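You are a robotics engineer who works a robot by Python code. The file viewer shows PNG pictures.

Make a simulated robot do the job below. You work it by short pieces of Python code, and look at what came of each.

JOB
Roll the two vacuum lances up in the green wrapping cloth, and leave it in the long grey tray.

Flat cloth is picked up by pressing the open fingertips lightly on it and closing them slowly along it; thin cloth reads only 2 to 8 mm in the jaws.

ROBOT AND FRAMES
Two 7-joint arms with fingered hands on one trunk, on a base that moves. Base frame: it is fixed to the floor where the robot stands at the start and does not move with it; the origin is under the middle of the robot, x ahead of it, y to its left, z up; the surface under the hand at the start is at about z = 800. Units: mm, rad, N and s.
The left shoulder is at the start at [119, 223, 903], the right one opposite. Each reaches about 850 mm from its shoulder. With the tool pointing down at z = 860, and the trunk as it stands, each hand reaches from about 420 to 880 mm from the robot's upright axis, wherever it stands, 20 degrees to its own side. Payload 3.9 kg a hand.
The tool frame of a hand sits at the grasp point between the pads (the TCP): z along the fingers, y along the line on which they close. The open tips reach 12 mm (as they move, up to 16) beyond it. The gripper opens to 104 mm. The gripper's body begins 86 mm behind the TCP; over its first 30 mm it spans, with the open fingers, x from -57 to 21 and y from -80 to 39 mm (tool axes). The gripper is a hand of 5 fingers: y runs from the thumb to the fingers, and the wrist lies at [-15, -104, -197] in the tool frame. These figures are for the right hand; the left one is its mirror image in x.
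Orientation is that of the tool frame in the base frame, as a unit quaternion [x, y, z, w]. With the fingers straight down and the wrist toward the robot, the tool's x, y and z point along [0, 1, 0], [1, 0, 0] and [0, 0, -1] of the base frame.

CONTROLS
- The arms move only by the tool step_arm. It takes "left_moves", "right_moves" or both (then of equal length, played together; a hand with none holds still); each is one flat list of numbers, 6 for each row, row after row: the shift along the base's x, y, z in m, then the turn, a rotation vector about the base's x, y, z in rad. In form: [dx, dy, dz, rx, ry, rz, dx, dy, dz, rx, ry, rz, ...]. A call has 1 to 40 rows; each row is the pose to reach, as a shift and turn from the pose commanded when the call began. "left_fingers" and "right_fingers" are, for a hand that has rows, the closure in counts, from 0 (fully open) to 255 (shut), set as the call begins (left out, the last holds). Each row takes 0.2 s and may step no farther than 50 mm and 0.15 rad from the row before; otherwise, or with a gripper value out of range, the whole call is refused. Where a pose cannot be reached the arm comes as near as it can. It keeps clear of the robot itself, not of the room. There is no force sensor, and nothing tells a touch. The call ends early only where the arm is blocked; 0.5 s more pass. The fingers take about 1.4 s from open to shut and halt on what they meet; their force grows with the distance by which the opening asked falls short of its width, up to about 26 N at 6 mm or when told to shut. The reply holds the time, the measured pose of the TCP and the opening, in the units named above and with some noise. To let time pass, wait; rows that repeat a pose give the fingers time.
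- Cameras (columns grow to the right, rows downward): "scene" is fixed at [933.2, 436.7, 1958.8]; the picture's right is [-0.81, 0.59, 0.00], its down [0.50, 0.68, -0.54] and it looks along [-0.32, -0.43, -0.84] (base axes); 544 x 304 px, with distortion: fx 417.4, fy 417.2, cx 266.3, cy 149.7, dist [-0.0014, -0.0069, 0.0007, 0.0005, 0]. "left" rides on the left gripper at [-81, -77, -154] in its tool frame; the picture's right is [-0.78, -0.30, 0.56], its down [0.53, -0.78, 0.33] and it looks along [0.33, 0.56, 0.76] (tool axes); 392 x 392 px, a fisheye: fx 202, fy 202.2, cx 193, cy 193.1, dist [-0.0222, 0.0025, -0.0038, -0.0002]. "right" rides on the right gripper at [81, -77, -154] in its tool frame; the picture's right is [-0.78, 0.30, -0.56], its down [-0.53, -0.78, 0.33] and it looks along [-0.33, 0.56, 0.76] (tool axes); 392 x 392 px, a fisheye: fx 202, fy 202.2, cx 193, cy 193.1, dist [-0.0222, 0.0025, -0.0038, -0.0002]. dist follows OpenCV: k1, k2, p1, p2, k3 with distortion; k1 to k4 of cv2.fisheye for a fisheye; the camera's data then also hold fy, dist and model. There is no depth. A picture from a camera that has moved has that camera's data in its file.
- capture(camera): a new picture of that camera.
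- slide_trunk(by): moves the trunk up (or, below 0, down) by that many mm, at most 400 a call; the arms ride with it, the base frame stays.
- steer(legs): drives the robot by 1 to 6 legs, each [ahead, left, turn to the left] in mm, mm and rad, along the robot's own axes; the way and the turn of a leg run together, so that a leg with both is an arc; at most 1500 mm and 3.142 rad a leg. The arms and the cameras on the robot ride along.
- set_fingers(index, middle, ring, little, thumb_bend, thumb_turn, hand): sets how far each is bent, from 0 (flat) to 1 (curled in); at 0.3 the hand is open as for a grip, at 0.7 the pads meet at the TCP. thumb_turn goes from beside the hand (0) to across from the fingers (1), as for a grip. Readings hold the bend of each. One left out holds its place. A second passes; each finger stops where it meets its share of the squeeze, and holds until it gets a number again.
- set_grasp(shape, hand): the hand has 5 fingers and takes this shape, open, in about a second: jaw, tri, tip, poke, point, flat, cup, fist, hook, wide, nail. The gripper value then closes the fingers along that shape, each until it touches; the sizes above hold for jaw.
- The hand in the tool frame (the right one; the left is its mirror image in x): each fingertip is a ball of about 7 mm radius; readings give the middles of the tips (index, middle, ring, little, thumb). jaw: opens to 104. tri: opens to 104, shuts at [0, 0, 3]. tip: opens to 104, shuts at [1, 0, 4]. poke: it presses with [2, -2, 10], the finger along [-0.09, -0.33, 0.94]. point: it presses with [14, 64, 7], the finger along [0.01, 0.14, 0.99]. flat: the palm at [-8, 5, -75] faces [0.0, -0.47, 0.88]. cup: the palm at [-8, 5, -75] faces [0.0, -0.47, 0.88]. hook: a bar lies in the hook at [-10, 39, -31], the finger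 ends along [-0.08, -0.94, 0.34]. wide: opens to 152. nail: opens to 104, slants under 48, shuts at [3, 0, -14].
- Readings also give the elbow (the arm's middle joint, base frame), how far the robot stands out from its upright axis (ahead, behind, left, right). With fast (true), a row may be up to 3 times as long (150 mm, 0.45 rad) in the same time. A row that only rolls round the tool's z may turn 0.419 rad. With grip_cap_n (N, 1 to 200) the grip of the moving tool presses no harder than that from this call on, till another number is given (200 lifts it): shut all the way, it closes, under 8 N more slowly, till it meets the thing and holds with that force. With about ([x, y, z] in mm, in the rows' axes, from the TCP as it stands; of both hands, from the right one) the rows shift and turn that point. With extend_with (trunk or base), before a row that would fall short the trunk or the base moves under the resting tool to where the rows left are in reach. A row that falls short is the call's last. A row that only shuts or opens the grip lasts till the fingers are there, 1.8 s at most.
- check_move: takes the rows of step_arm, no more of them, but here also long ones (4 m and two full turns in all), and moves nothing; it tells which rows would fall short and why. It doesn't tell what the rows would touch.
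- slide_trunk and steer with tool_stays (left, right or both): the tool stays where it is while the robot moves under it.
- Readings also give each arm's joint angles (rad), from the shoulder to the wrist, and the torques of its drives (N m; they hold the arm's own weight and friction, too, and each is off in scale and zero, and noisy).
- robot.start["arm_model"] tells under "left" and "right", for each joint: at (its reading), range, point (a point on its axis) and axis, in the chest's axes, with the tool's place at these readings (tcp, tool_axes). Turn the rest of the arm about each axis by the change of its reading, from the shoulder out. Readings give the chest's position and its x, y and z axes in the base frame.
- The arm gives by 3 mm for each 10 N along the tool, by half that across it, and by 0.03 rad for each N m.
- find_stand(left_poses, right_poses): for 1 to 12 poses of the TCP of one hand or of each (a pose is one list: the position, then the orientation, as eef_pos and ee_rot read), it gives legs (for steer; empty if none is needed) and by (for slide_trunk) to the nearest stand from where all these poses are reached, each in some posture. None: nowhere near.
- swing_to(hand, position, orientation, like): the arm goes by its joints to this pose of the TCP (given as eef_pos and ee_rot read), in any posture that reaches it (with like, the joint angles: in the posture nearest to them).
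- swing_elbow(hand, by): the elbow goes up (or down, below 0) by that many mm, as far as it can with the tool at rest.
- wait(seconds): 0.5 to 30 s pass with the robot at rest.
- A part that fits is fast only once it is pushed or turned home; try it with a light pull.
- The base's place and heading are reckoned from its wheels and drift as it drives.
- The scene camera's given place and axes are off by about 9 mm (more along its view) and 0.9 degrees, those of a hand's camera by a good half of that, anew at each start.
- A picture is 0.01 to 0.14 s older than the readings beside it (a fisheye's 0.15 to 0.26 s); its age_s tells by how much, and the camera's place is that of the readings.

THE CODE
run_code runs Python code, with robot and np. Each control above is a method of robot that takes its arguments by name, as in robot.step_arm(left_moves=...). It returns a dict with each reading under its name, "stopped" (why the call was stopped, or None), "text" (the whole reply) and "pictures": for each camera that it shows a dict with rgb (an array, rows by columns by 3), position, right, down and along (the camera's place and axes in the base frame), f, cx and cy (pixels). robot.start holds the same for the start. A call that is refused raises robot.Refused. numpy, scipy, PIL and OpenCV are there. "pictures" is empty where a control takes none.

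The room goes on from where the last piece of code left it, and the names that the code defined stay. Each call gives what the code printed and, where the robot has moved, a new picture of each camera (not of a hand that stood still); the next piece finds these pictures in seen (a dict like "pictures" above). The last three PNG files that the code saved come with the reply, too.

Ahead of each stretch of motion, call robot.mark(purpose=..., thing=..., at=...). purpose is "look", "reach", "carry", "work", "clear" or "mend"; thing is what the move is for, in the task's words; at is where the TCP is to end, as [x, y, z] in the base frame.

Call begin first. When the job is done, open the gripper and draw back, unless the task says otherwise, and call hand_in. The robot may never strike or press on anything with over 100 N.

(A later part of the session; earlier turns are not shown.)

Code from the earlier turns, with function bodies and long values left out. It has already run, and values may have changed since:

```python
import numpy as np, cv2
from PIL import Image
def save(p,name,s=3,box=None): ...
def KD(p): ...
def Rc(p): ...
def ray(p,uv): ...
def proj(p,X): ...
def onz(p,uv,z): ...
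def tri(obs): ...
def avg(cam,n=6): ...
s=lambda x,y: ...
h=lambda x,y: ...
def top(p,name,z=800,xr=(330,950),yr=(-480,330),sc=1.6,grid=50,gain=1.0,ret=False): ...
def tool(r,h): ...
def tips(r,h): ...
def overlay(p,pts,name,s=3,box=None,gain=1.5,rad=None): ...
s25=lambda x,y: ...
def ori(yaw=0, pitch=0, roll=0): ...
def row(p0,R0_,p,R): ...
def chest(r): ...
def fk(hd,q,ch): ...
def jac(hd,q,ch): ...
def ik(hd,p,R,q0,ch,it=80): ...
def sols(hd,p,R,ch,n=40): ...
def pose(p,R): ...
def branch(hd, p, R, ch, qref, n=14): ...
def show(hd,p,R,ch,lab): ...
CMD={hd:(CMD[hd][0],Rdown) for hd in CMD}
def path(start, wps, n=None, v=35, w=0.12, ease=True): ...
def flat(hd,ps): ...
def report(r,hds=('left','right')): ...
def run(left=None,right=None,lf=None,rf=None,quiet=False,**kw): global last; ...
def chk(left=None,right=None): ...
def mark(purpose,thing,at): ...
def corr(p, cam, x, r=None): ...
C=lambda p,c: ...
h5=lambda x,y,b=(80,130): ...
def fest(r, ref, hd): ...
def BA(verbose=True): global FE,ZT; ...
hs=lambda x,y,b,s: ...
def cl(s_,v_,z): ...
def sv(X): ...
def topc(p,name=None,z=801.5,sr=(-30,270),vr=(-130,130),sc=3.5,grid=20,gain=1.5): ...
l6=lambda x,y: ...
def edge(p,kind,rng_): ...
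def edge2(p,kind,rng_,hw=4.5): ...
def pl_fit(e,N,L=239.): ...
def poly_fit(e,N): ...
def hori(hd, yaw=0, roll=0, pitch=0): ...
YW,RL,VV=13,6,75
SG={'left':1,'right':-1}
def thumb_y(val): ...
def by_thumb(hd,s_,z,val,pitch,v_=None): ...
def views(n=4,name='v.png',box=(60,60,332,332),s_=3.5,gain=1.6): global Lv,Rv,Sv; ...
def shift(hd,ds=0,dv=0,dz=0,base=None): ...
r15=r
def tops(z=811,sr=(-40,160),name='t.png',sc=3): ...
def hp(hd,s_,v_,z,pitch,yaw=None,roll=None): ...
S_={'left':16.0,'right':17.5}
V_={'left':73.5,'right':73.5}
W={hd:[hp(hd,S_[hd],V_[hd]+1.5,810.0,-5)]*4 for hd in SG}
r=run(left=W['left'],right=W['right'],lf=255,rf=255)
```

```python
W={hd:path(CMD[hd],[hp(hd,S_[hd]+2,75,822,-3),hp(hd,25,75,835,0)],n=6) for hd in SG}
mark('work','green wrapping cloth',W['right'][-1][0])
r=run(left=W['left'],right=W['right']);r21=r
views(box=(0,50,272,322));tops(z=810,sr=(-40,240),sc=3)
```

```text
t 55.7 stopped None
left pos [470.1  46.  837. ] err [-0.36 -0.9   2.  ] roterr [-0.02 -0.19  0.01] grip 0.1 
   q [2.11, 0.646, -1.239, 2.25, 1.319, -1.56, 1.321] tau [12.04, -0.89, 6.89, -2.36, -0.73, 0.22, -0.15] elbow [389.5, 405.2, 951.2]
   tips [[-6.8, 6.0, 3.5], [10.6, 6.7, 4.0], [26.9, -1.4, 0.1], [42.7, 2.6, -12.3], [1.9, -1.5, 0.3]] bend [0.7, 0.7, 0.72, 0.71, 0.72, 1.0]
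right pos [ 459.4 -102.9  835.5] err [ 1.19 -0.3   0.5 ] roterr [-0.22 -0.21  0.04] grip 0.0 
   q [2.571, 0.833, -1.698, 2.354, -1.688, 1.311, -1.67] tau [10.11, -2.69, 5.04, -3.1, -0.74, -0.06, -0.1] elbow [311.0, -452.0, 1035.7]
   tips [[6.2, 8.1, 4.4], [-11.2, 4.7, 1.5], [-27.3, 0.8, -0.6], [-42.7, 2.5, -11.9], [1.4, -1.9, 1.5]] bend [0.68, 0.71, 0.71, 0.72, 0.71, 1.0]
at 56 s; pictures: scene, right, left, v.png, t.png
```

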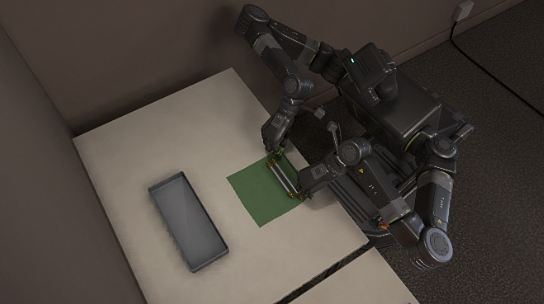

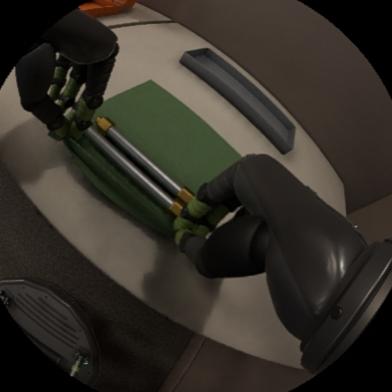

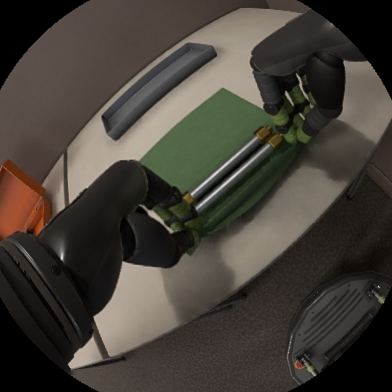

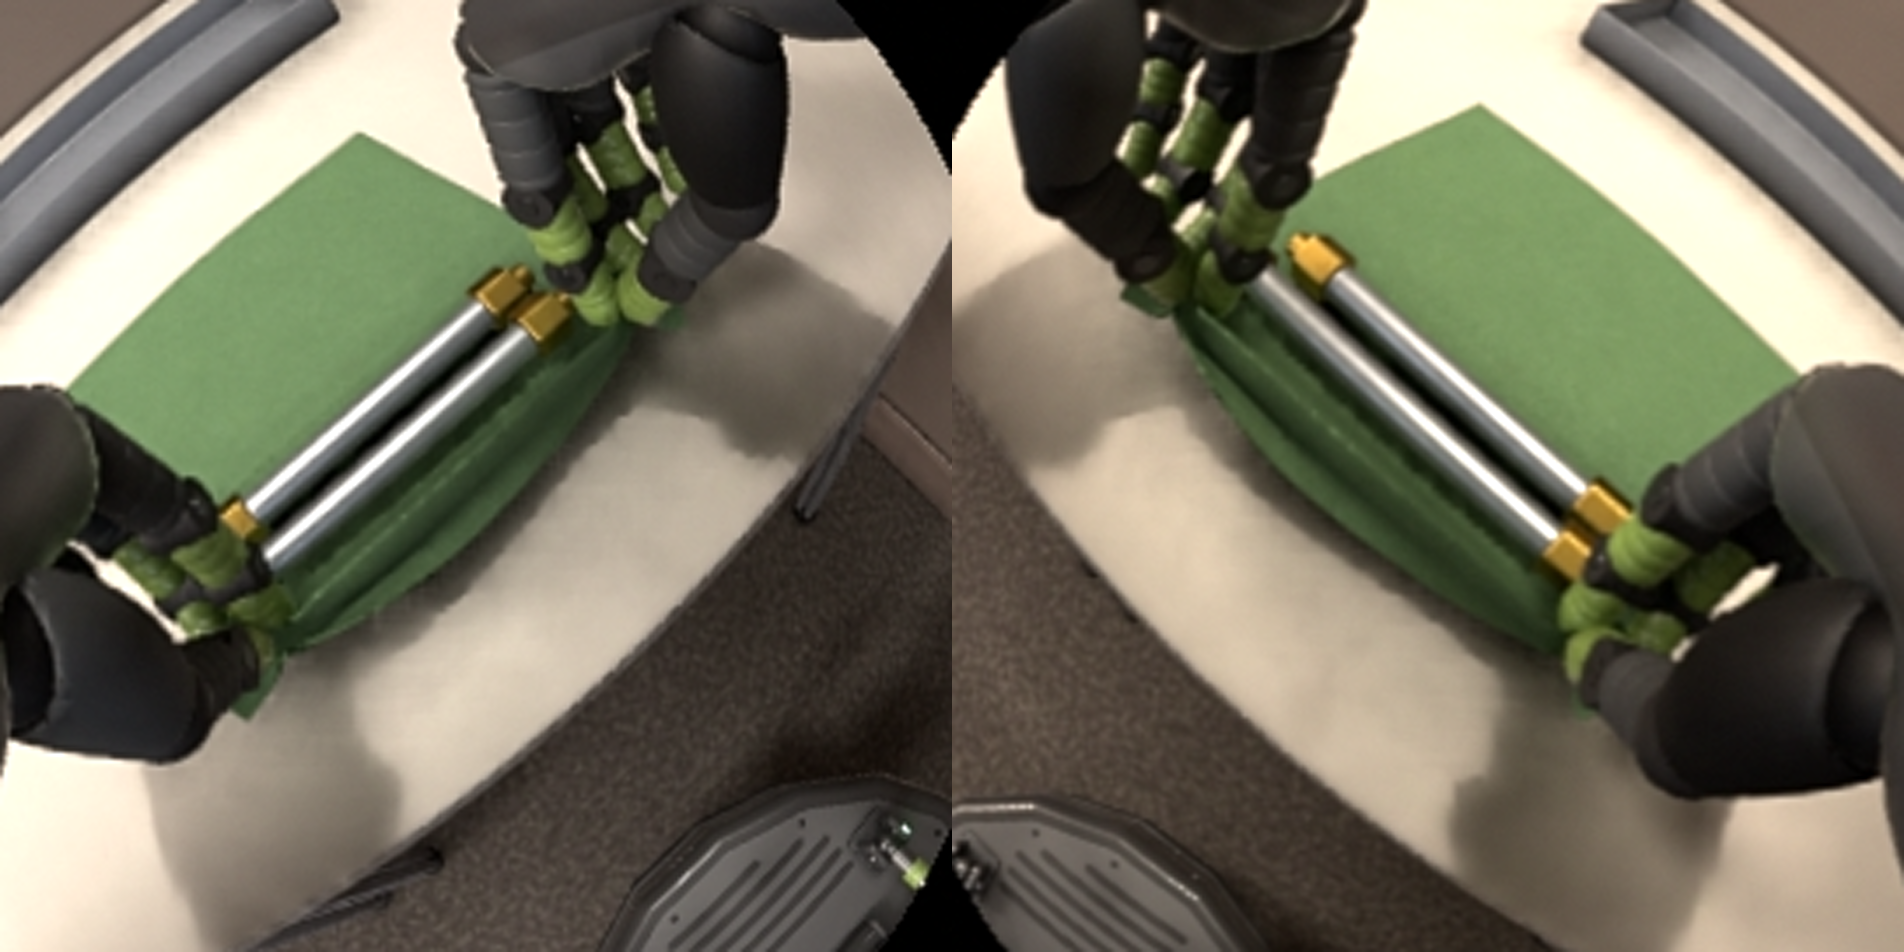

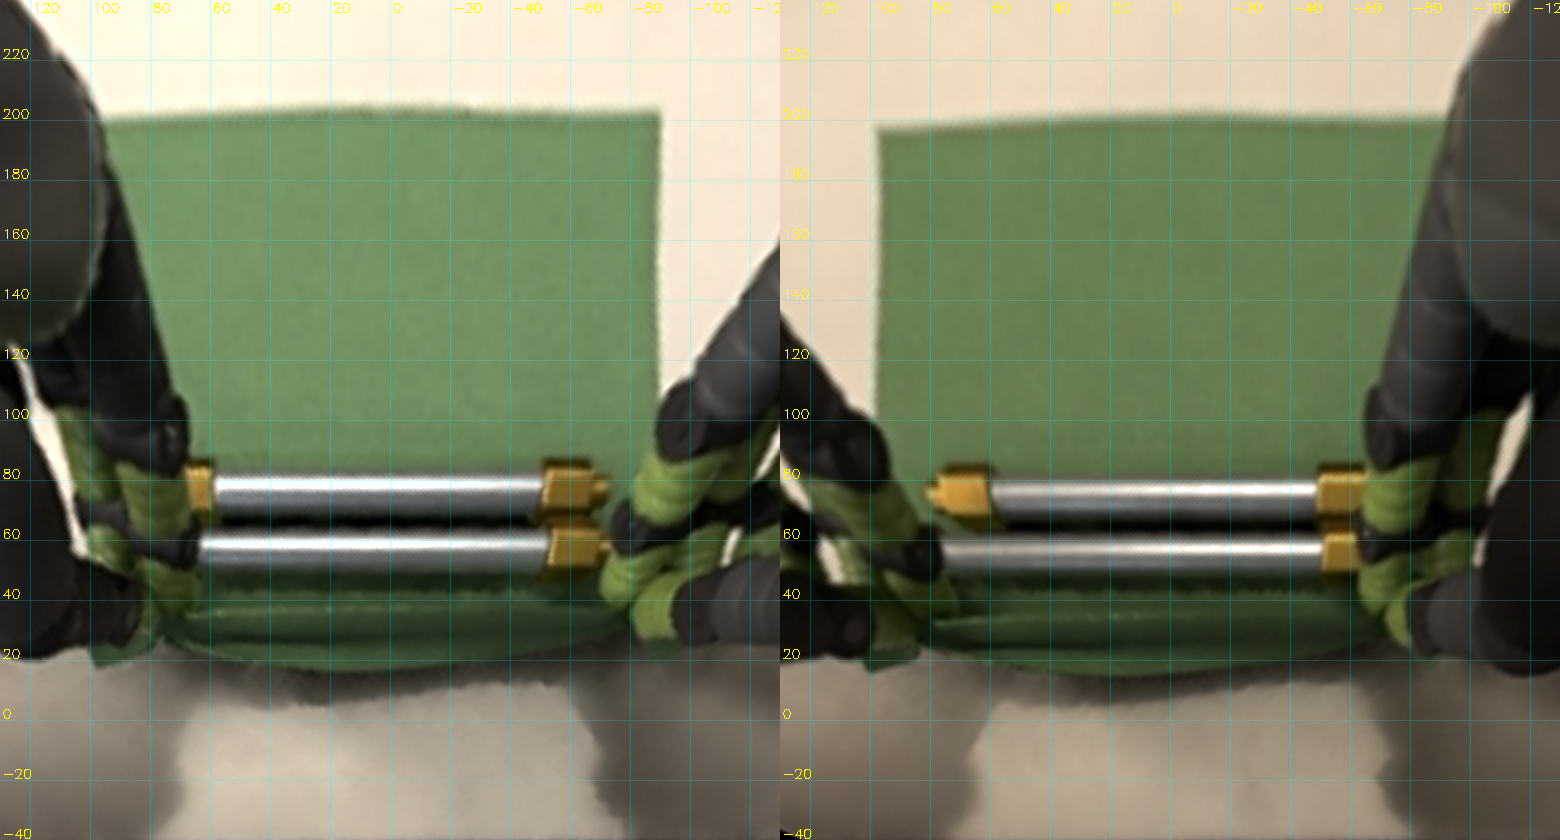

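```python
def hp2(hd,s_,z,pitch,vv=76.5,off=0,yaw=None,roll=None): return (cl(s_,SG[hd]*vv+off,z),hori(hd,YW if yaw is None else yaw,RL if roll is None else roll,pitch))
W={hd:path(CMD[hd],[hp2(hd,45,843,6,off=1.5),hp2(hd,72,841,14,off=3)],n=8) for hd in SG}
mark('work','green wrapping cloth',W['right'][-1][0])
r=run(left=W['left'],right=W['right']);r22=r
views(box=(0,50,272,322));tops(z=812,sr=(-10,240),sc=3)
```

```text
t 58.5 stopped None
left pos [517.1  46.  841.3] err [-0.57 -1.55  0.3 ] roterr [ 0.16 -0.18  0.11] grip 0.1 
   q [2.089, 0.564, -1.232, 1.888, 1.511, -1.593, 1.084] tau [13.3, -0.5, 7.18, -1.81, -0.43, 0.09, -0.22] elbow [403.2, 384.0, 949.1]
   tips [[-6.8, 6.0, 3.5], [10.6, 6.7, 4.0], [26.9, -1.4, 0.1], [42.7, 2.6, -12.3], [1.9, -1.5, 0.3]] bend [0.7, 0.7, 0.72, 0.71, 0.72, 1.0]
right pos [ 505.8 -104.   841.4] err [0.62 0.94 0.4 ] roterr [-0.29 -0.14  0.05] grip 0.0 
   q [2.478, 0.766, -1.684, 2.004, -1.445, 1.333, -1.965] tau [13.32, -1.57, 5.92, -2.6, -0.6, 0.0, -0.11] elbow [339.1, -437.1, 1027.0]
   tips [[7.2, 7.8, 4.7], [-11.2, 4.7, 1.5], [-27.3, 0.8, -0.6], [-42.7, 2.5, -11.9], [1.4, -1.9, 1.5]] bend [0.68, 0.71, 0.71, 0.72, 0.71, 1.0]
at 59 s; pictures: scene, right, left, v.png, t.png
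```

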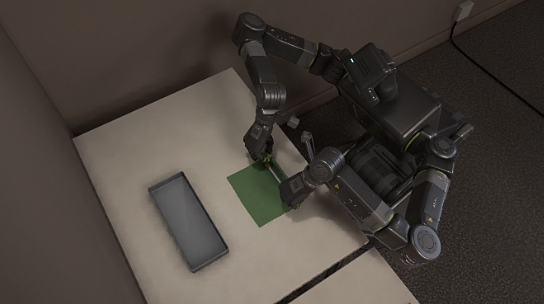

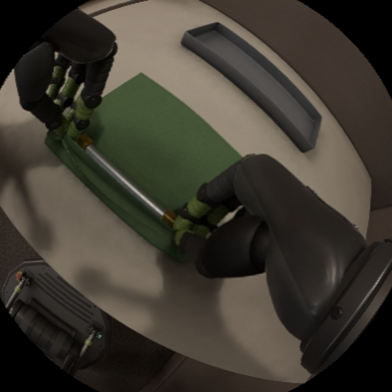

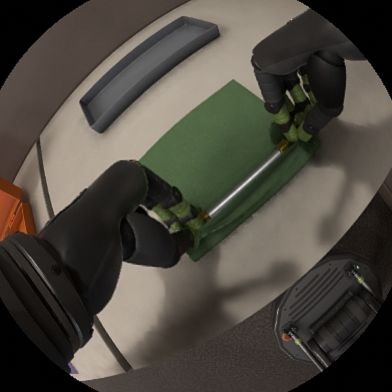

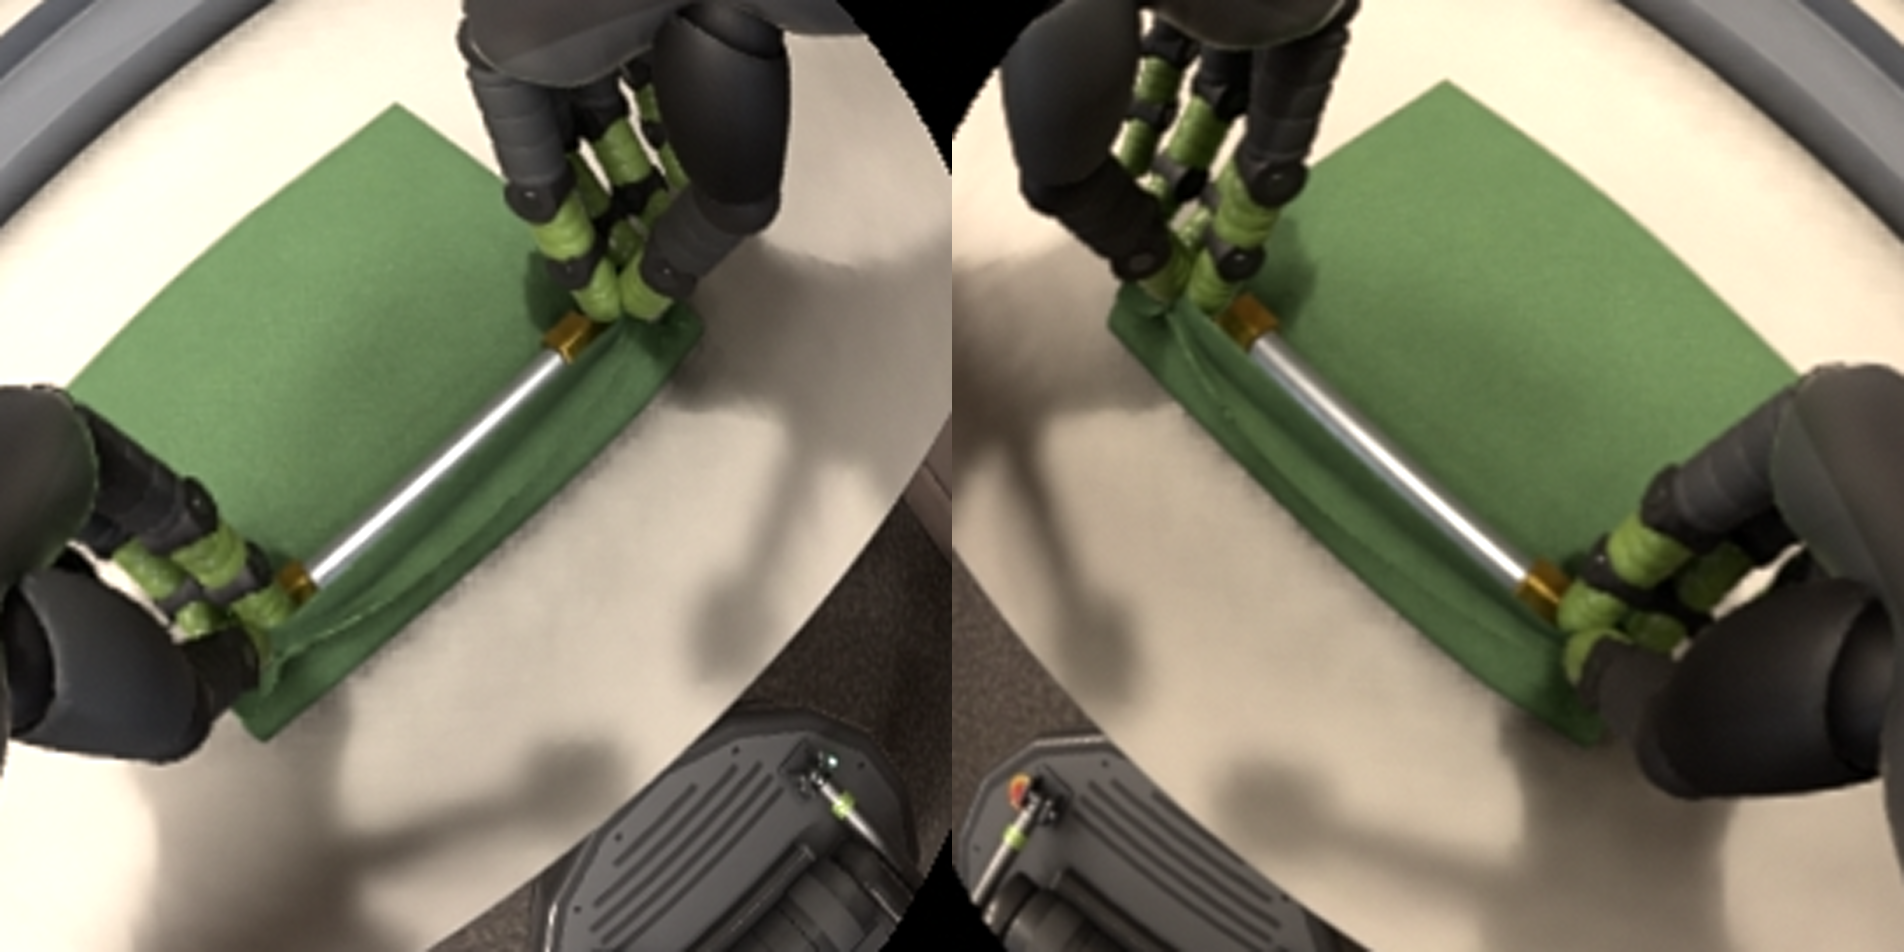

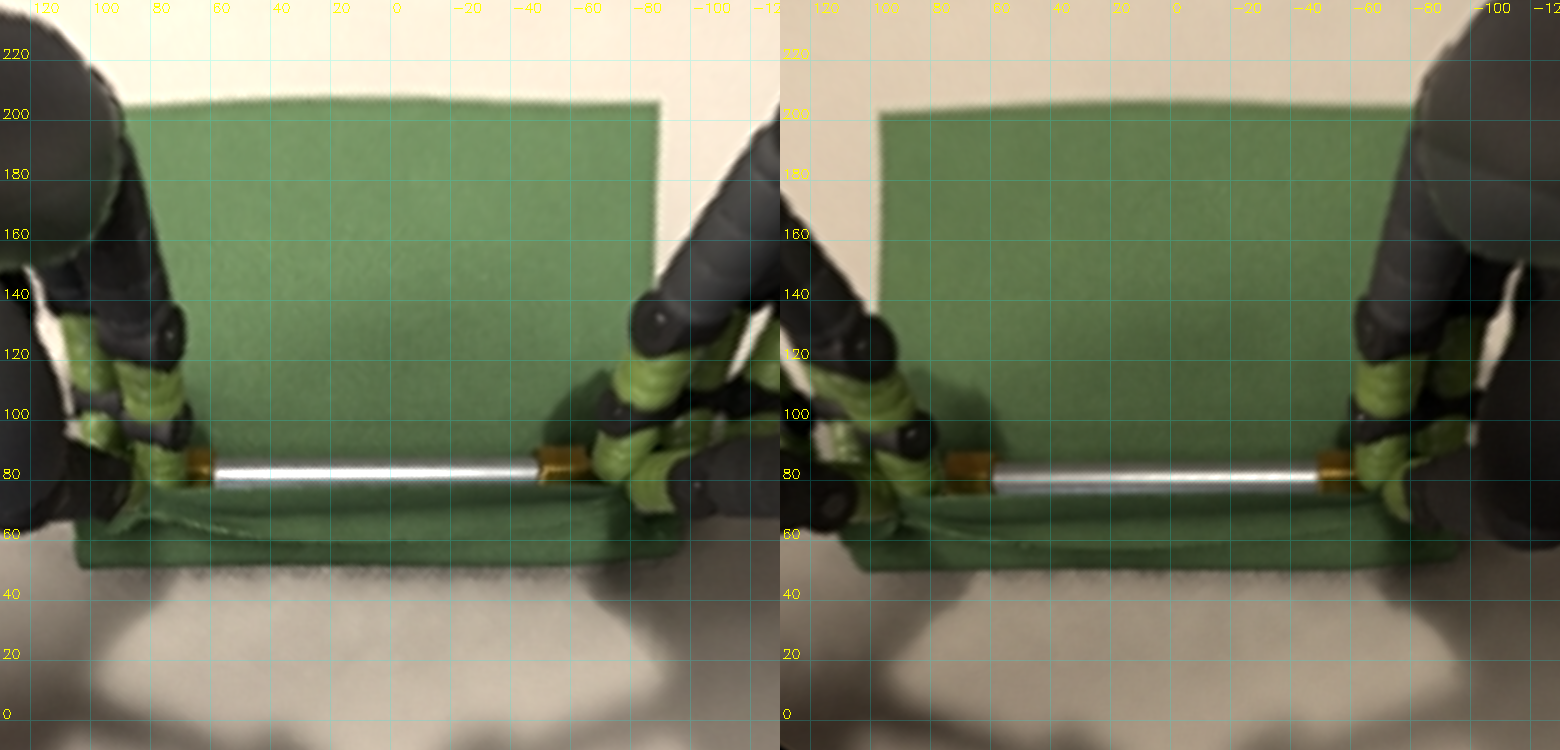

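```python
W={hd:path(CMD[hd],[hp2(hd,90,841,22,off=3.5),hp2(hd,108,837,30,off=4)],n=7) for hd in SG}
mark('work','green wrapping cloth',W['right'][-1][0])
r=run(left=W['left'],right=W['right']);r23=r
views(box=(0,50,272,322));tops(z=812,sr=(10,250),sc=3)
```

```text
t 61.1 stopped None
left pos [552.   45.8 837.8] err [-1.63  0.19  0.8 ] roterr [-0.12  0.15  0.07] grip 0.1 
   q [2.093, 0.435, -1.267, 1.489, 1.696, -1.693, 0.885] tau [15.34, 0.12, 7.0, -1.32, -0.33, -0.01, -0.25] elbow [419.4, 343.3, 948.3]
   tips [[-6.8, 6.0, 3.5], [10.6, 6.7, 4.0], [26.9, -1.4, 0.1], [42.7, 2.6, -12.3], [1.9, -1.5, 0.3]] bend [0.7, 0.69, 0.72, 0.71, 0.72, 1.0]
right pos [ 543.4 -106.1  836.5] err [ 2.26  0.78 -0.5 ] roterr [ 0.09 -0.25 -0.21] grip 0.0 
   q [2.396, 0.649, -1.691, 1.639, -1.208, 1.445, -2.201] tau [14.62, -0.14, 6.42, -2.32, -0.2, 0.23, -0.2] elbow [374.4, -406.8, 1014.1]
   tips [[6.6, 8.3, 4.5], [-11.2, 4.7, 1.5], [-27.3, 0.8, -0.6], [-42.7, 2.5, -11.9], [1.0, -1.9, 0.7]] bend [0.68, 0.71, 0.71, 0.72, 0.71, 1.0]
at 62 s; pictures: scene, right, left, v.png, t.png
```

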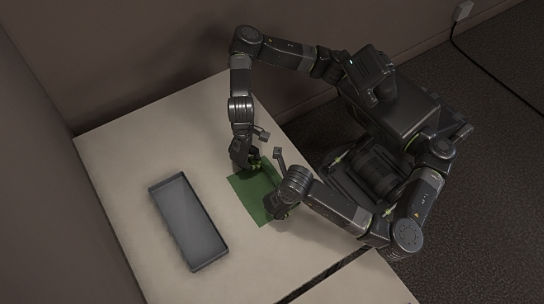

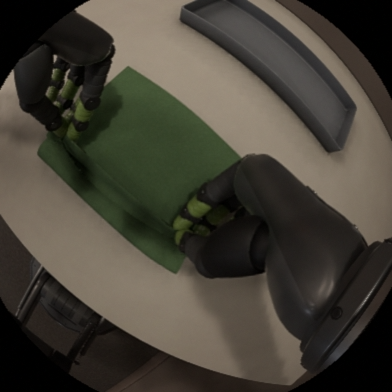

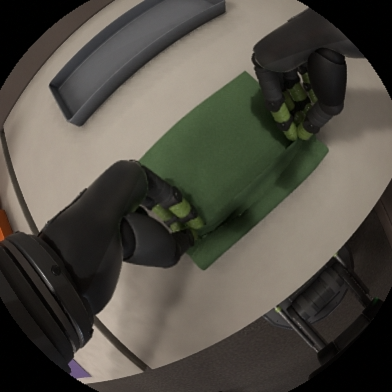

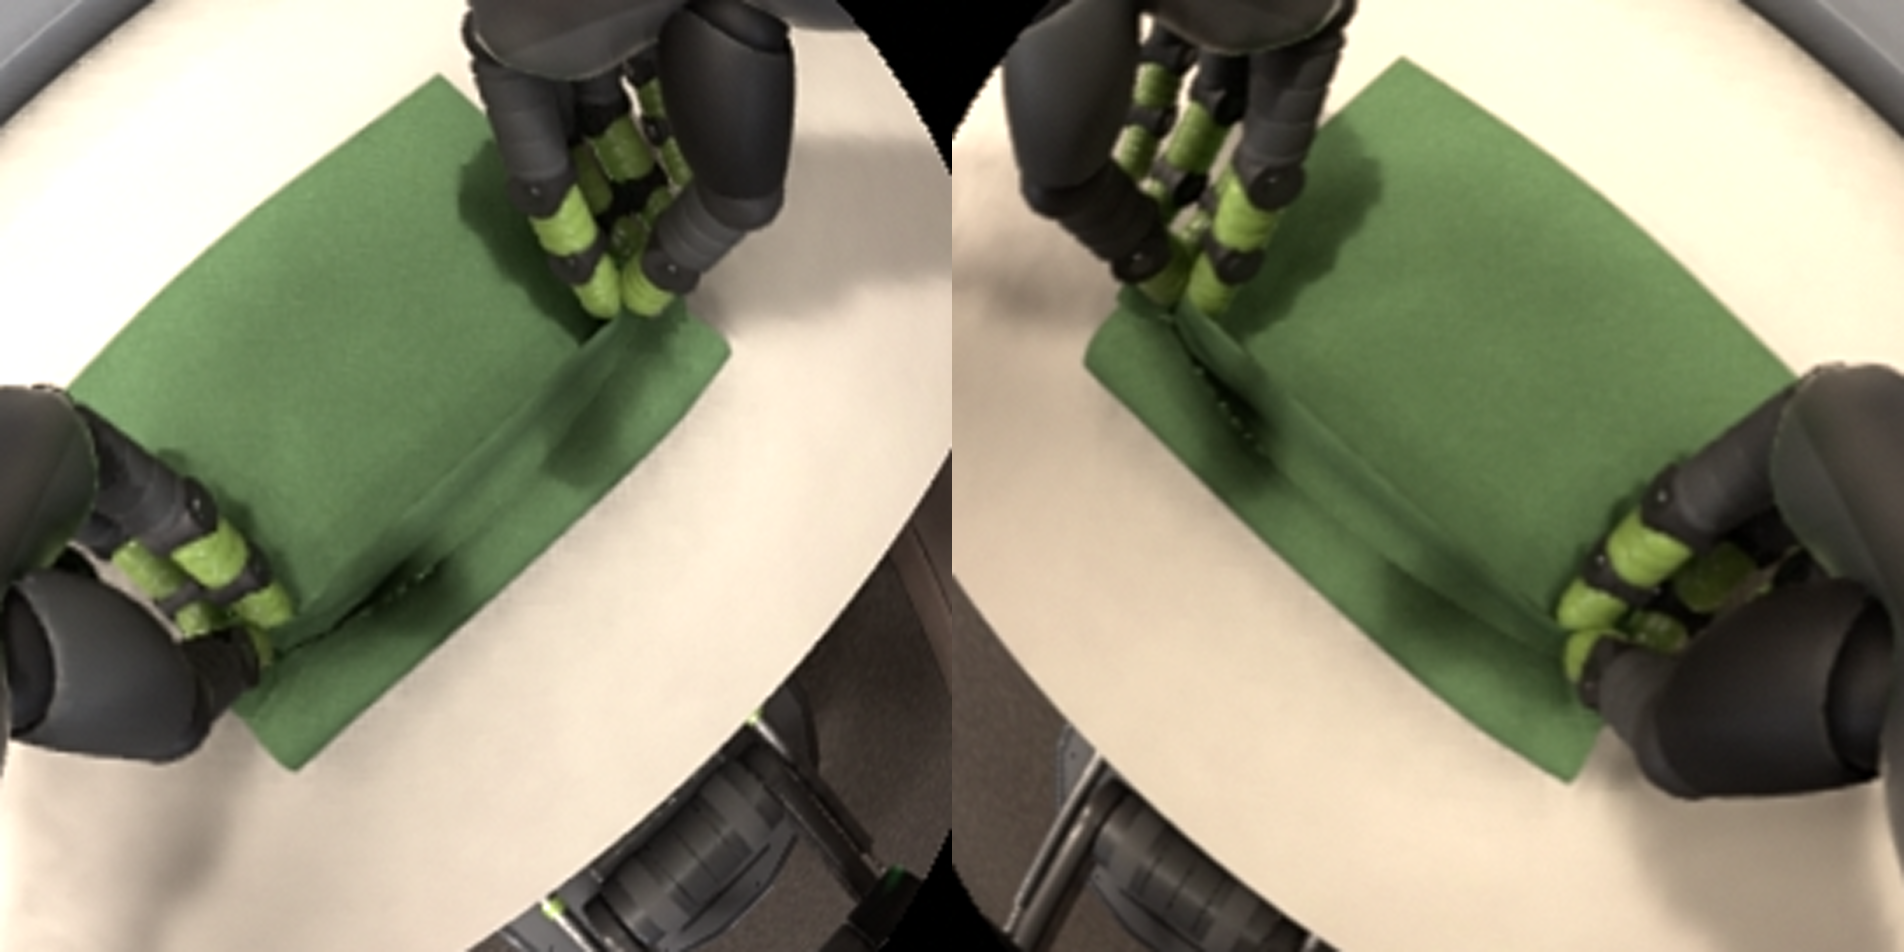

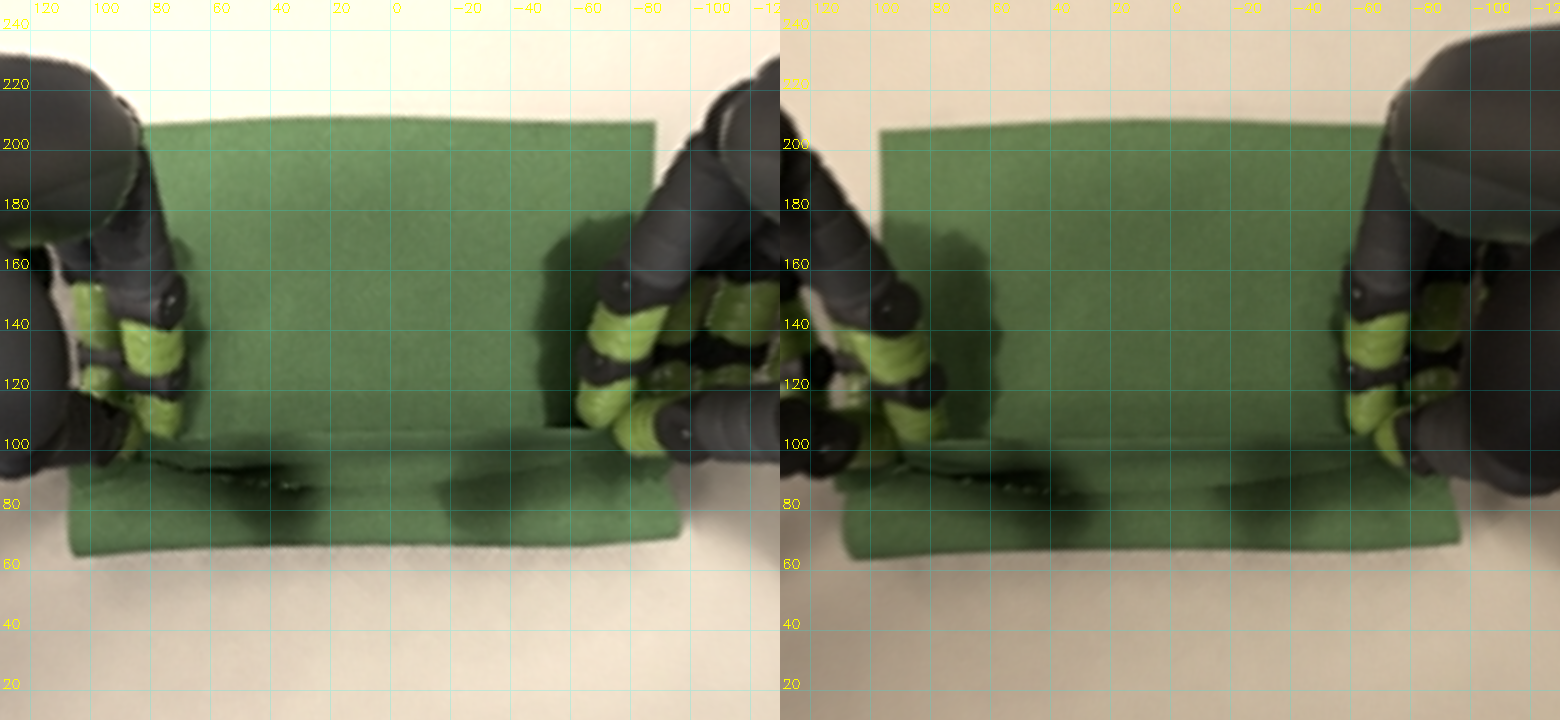

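```python
views(n=10,box=(0,50,272,322))
overlay(Sv,None,'s.png',10,(210,140,330,240),gain=1.6)
a=overlay(Lv,None,None,9,(245,95,345,195),gain=2.0);b=overlay(Rv,None,None,9,(15,95,115,195),gain=2.3)
c=overlay(Lv,None,None,9,(165,190,265,290),gain=2.0);d=overlay(Rv,None,None,9,(120,190,220,290),gain=2.3)
Image.fromarray(np.vstack([np.hstack([b,a]),np.hstack([c,d])])).save('z.png')
```

```text
at 65 s; pictures: v.png, s.png, z.png
```

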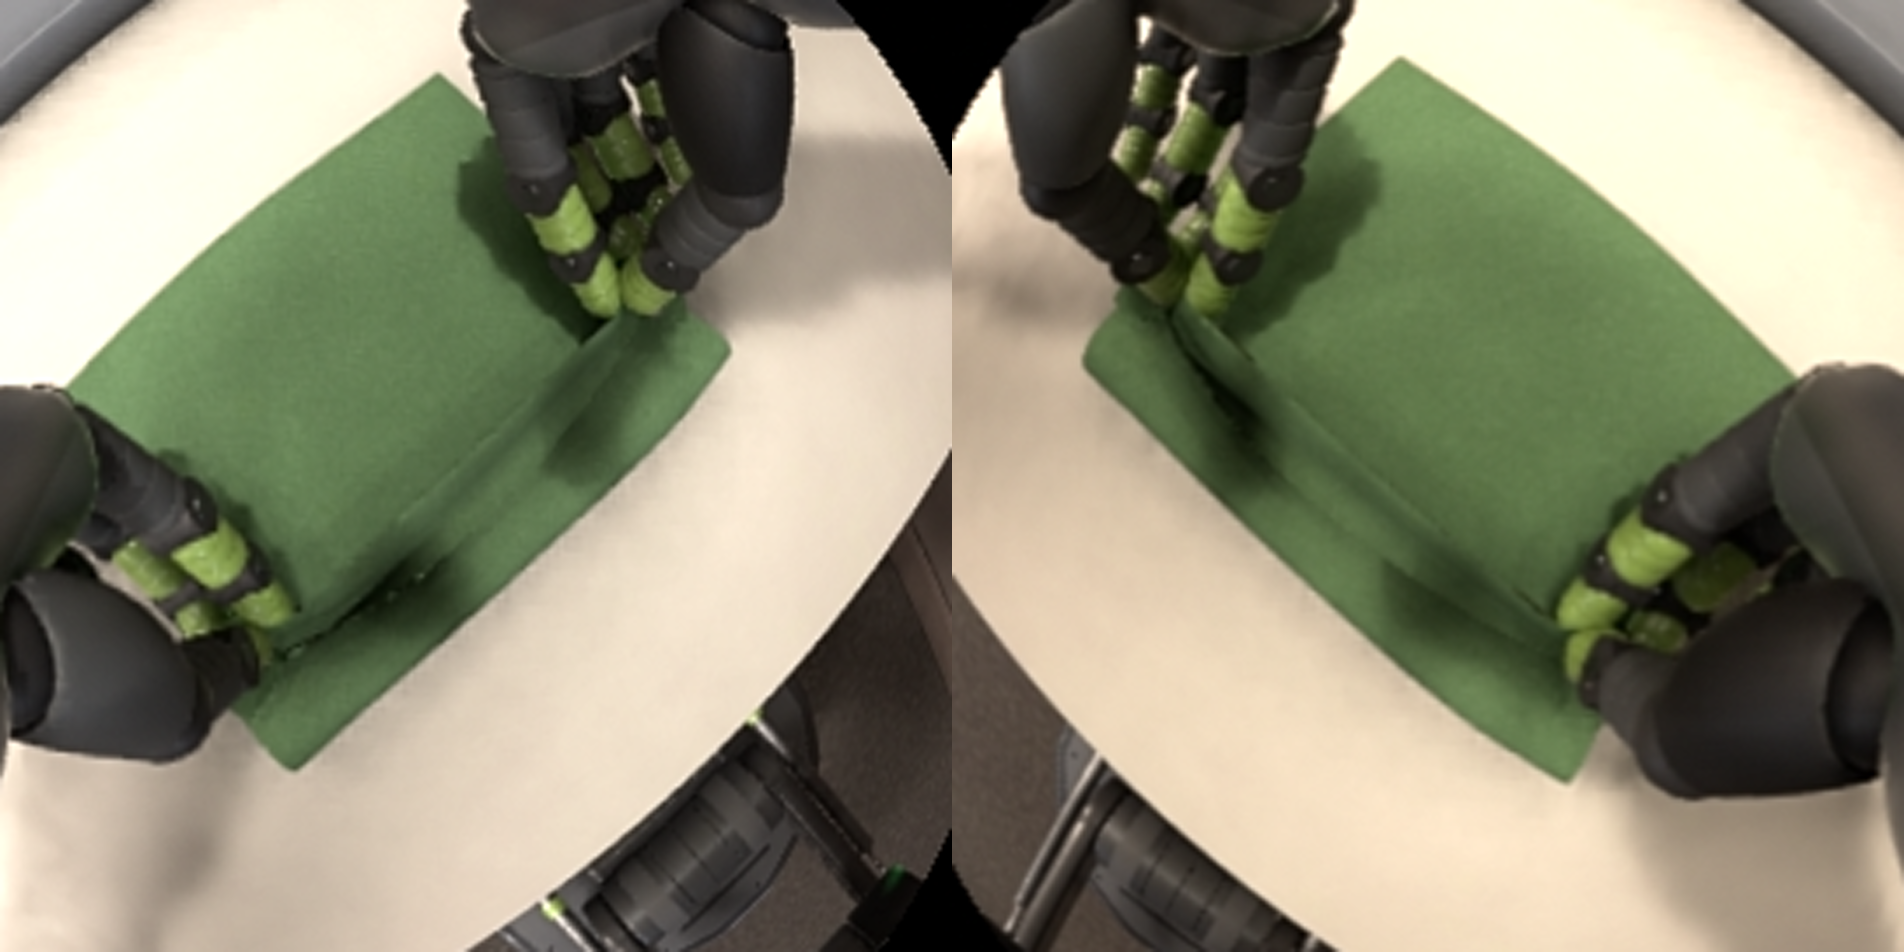

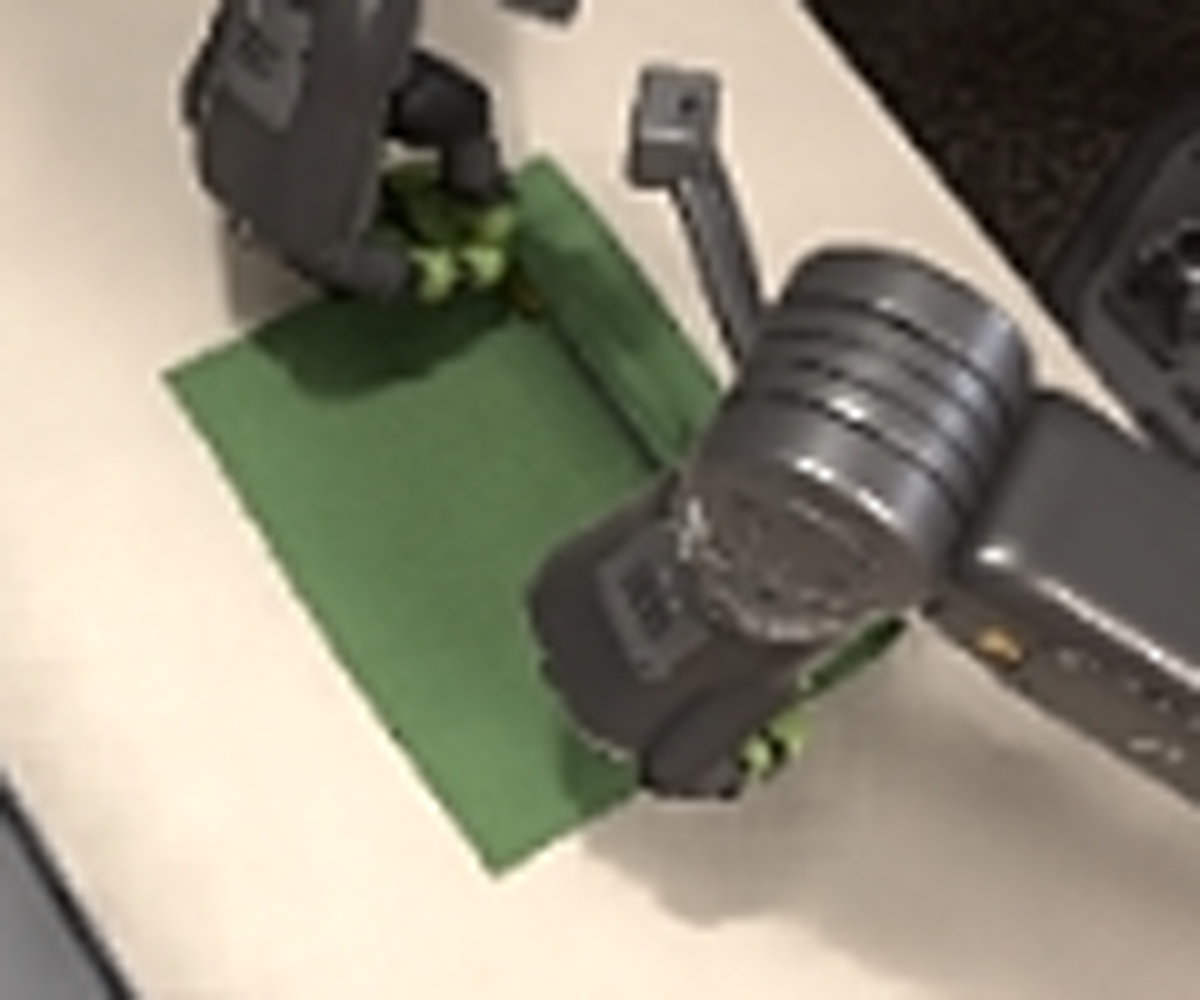

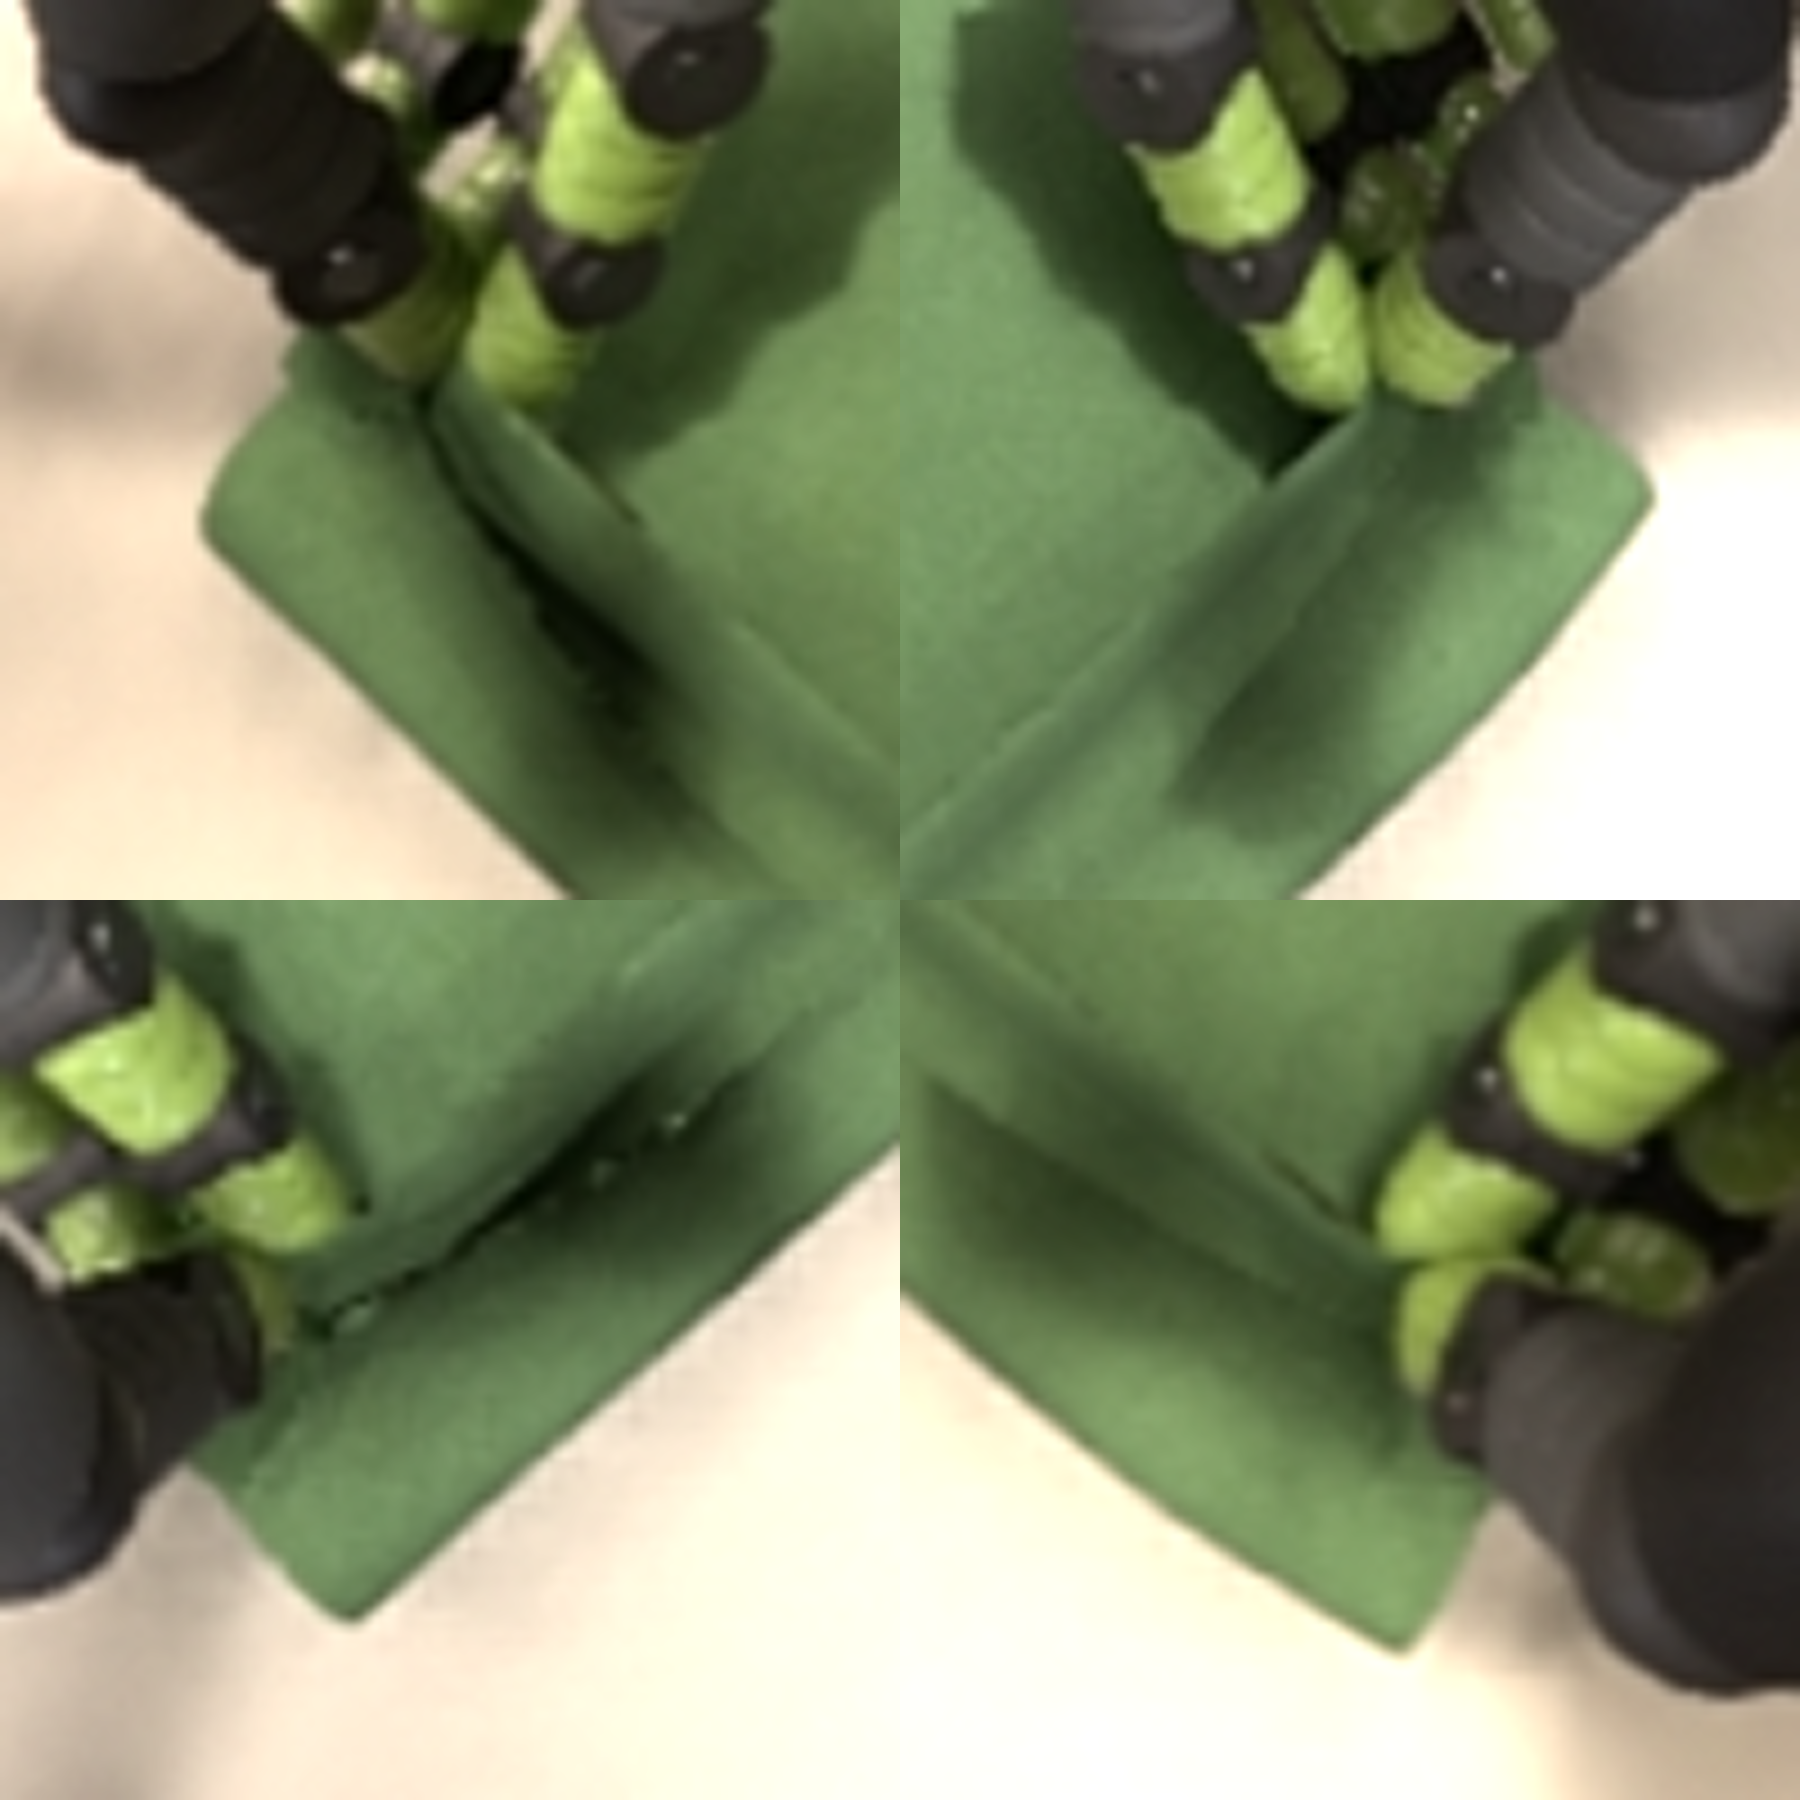

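```python
print(sv(onz(Sv,hs(527,298,(210,140),10),810)))
W={hd:path(CMD[hd],[hp2(hd,113,836,32,off=4),hp2(hd,119,835,33,off=4)],n=4,ease=False) for hd in SG}
mark('clear','green wrapping cloth',W['right'][-1][0])
r=run(left=W['left'],right=W['right'],lf=200,rf=200);r24=r
views(box=(0,50,272,322));tops(z=812,sr=(10,250),sc=3)
overlay(Sv,None,'s.png',10,(210,140,330,240),gain=1.6);
```

```text
[101.54 -56.01 810.  ]
t 66.5 stopped None
left pos [564.4  44.8 835.4] err [-0.19  0.09  0.4 ] roterr [0.09 0.15 0.16] grip 22.7 
   q [2.089, 0.394, -1.274, 1.386, 1.714, -1.724, 0.834] tau [16.02, -0.51, 7.34, -0.22, -0.03, 0.45, -0.02] elbow [426.0, 329.2, 944.8]
   tips [[-6.0, 17.5, 3.9], [11.0, 18.4, 3.5], [27.9, 18.9, 0.3], [43.1, 21.4, -12.0], [0.1, -19.3, 2.4]] bend [0.62, 0.61, 0.62, 0.61, 0.62, 1.0]
right pos [ 552.8 -107.9  835.5] err [ 0.7  -0.12  0.5 ] roterr [-0.04  0.05 -0.02] grip 21.7 
   q [2.37, 0.618, -1.688, 1.548, -1.175, 1.485, -2.251] tau [16.2, -1.16, 6.85, -1.67, 0.03, -0.43, -0.05] elbow [374.2, -397.1, 1010.0]
   tips [[6.0, 18.3, 3.5], [-11.0, 17.9, 4.2], [-28.2, 18.7, -0.1], [-43.2, 20.9, -11.9], [-0.1, -20.4, 2.9]] bend [0.61, 0.61, 0.61, 0.62, 0.62, 1.0]
at 67 s; pictures: scene, right, left, v.png, t.png, s.png
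```

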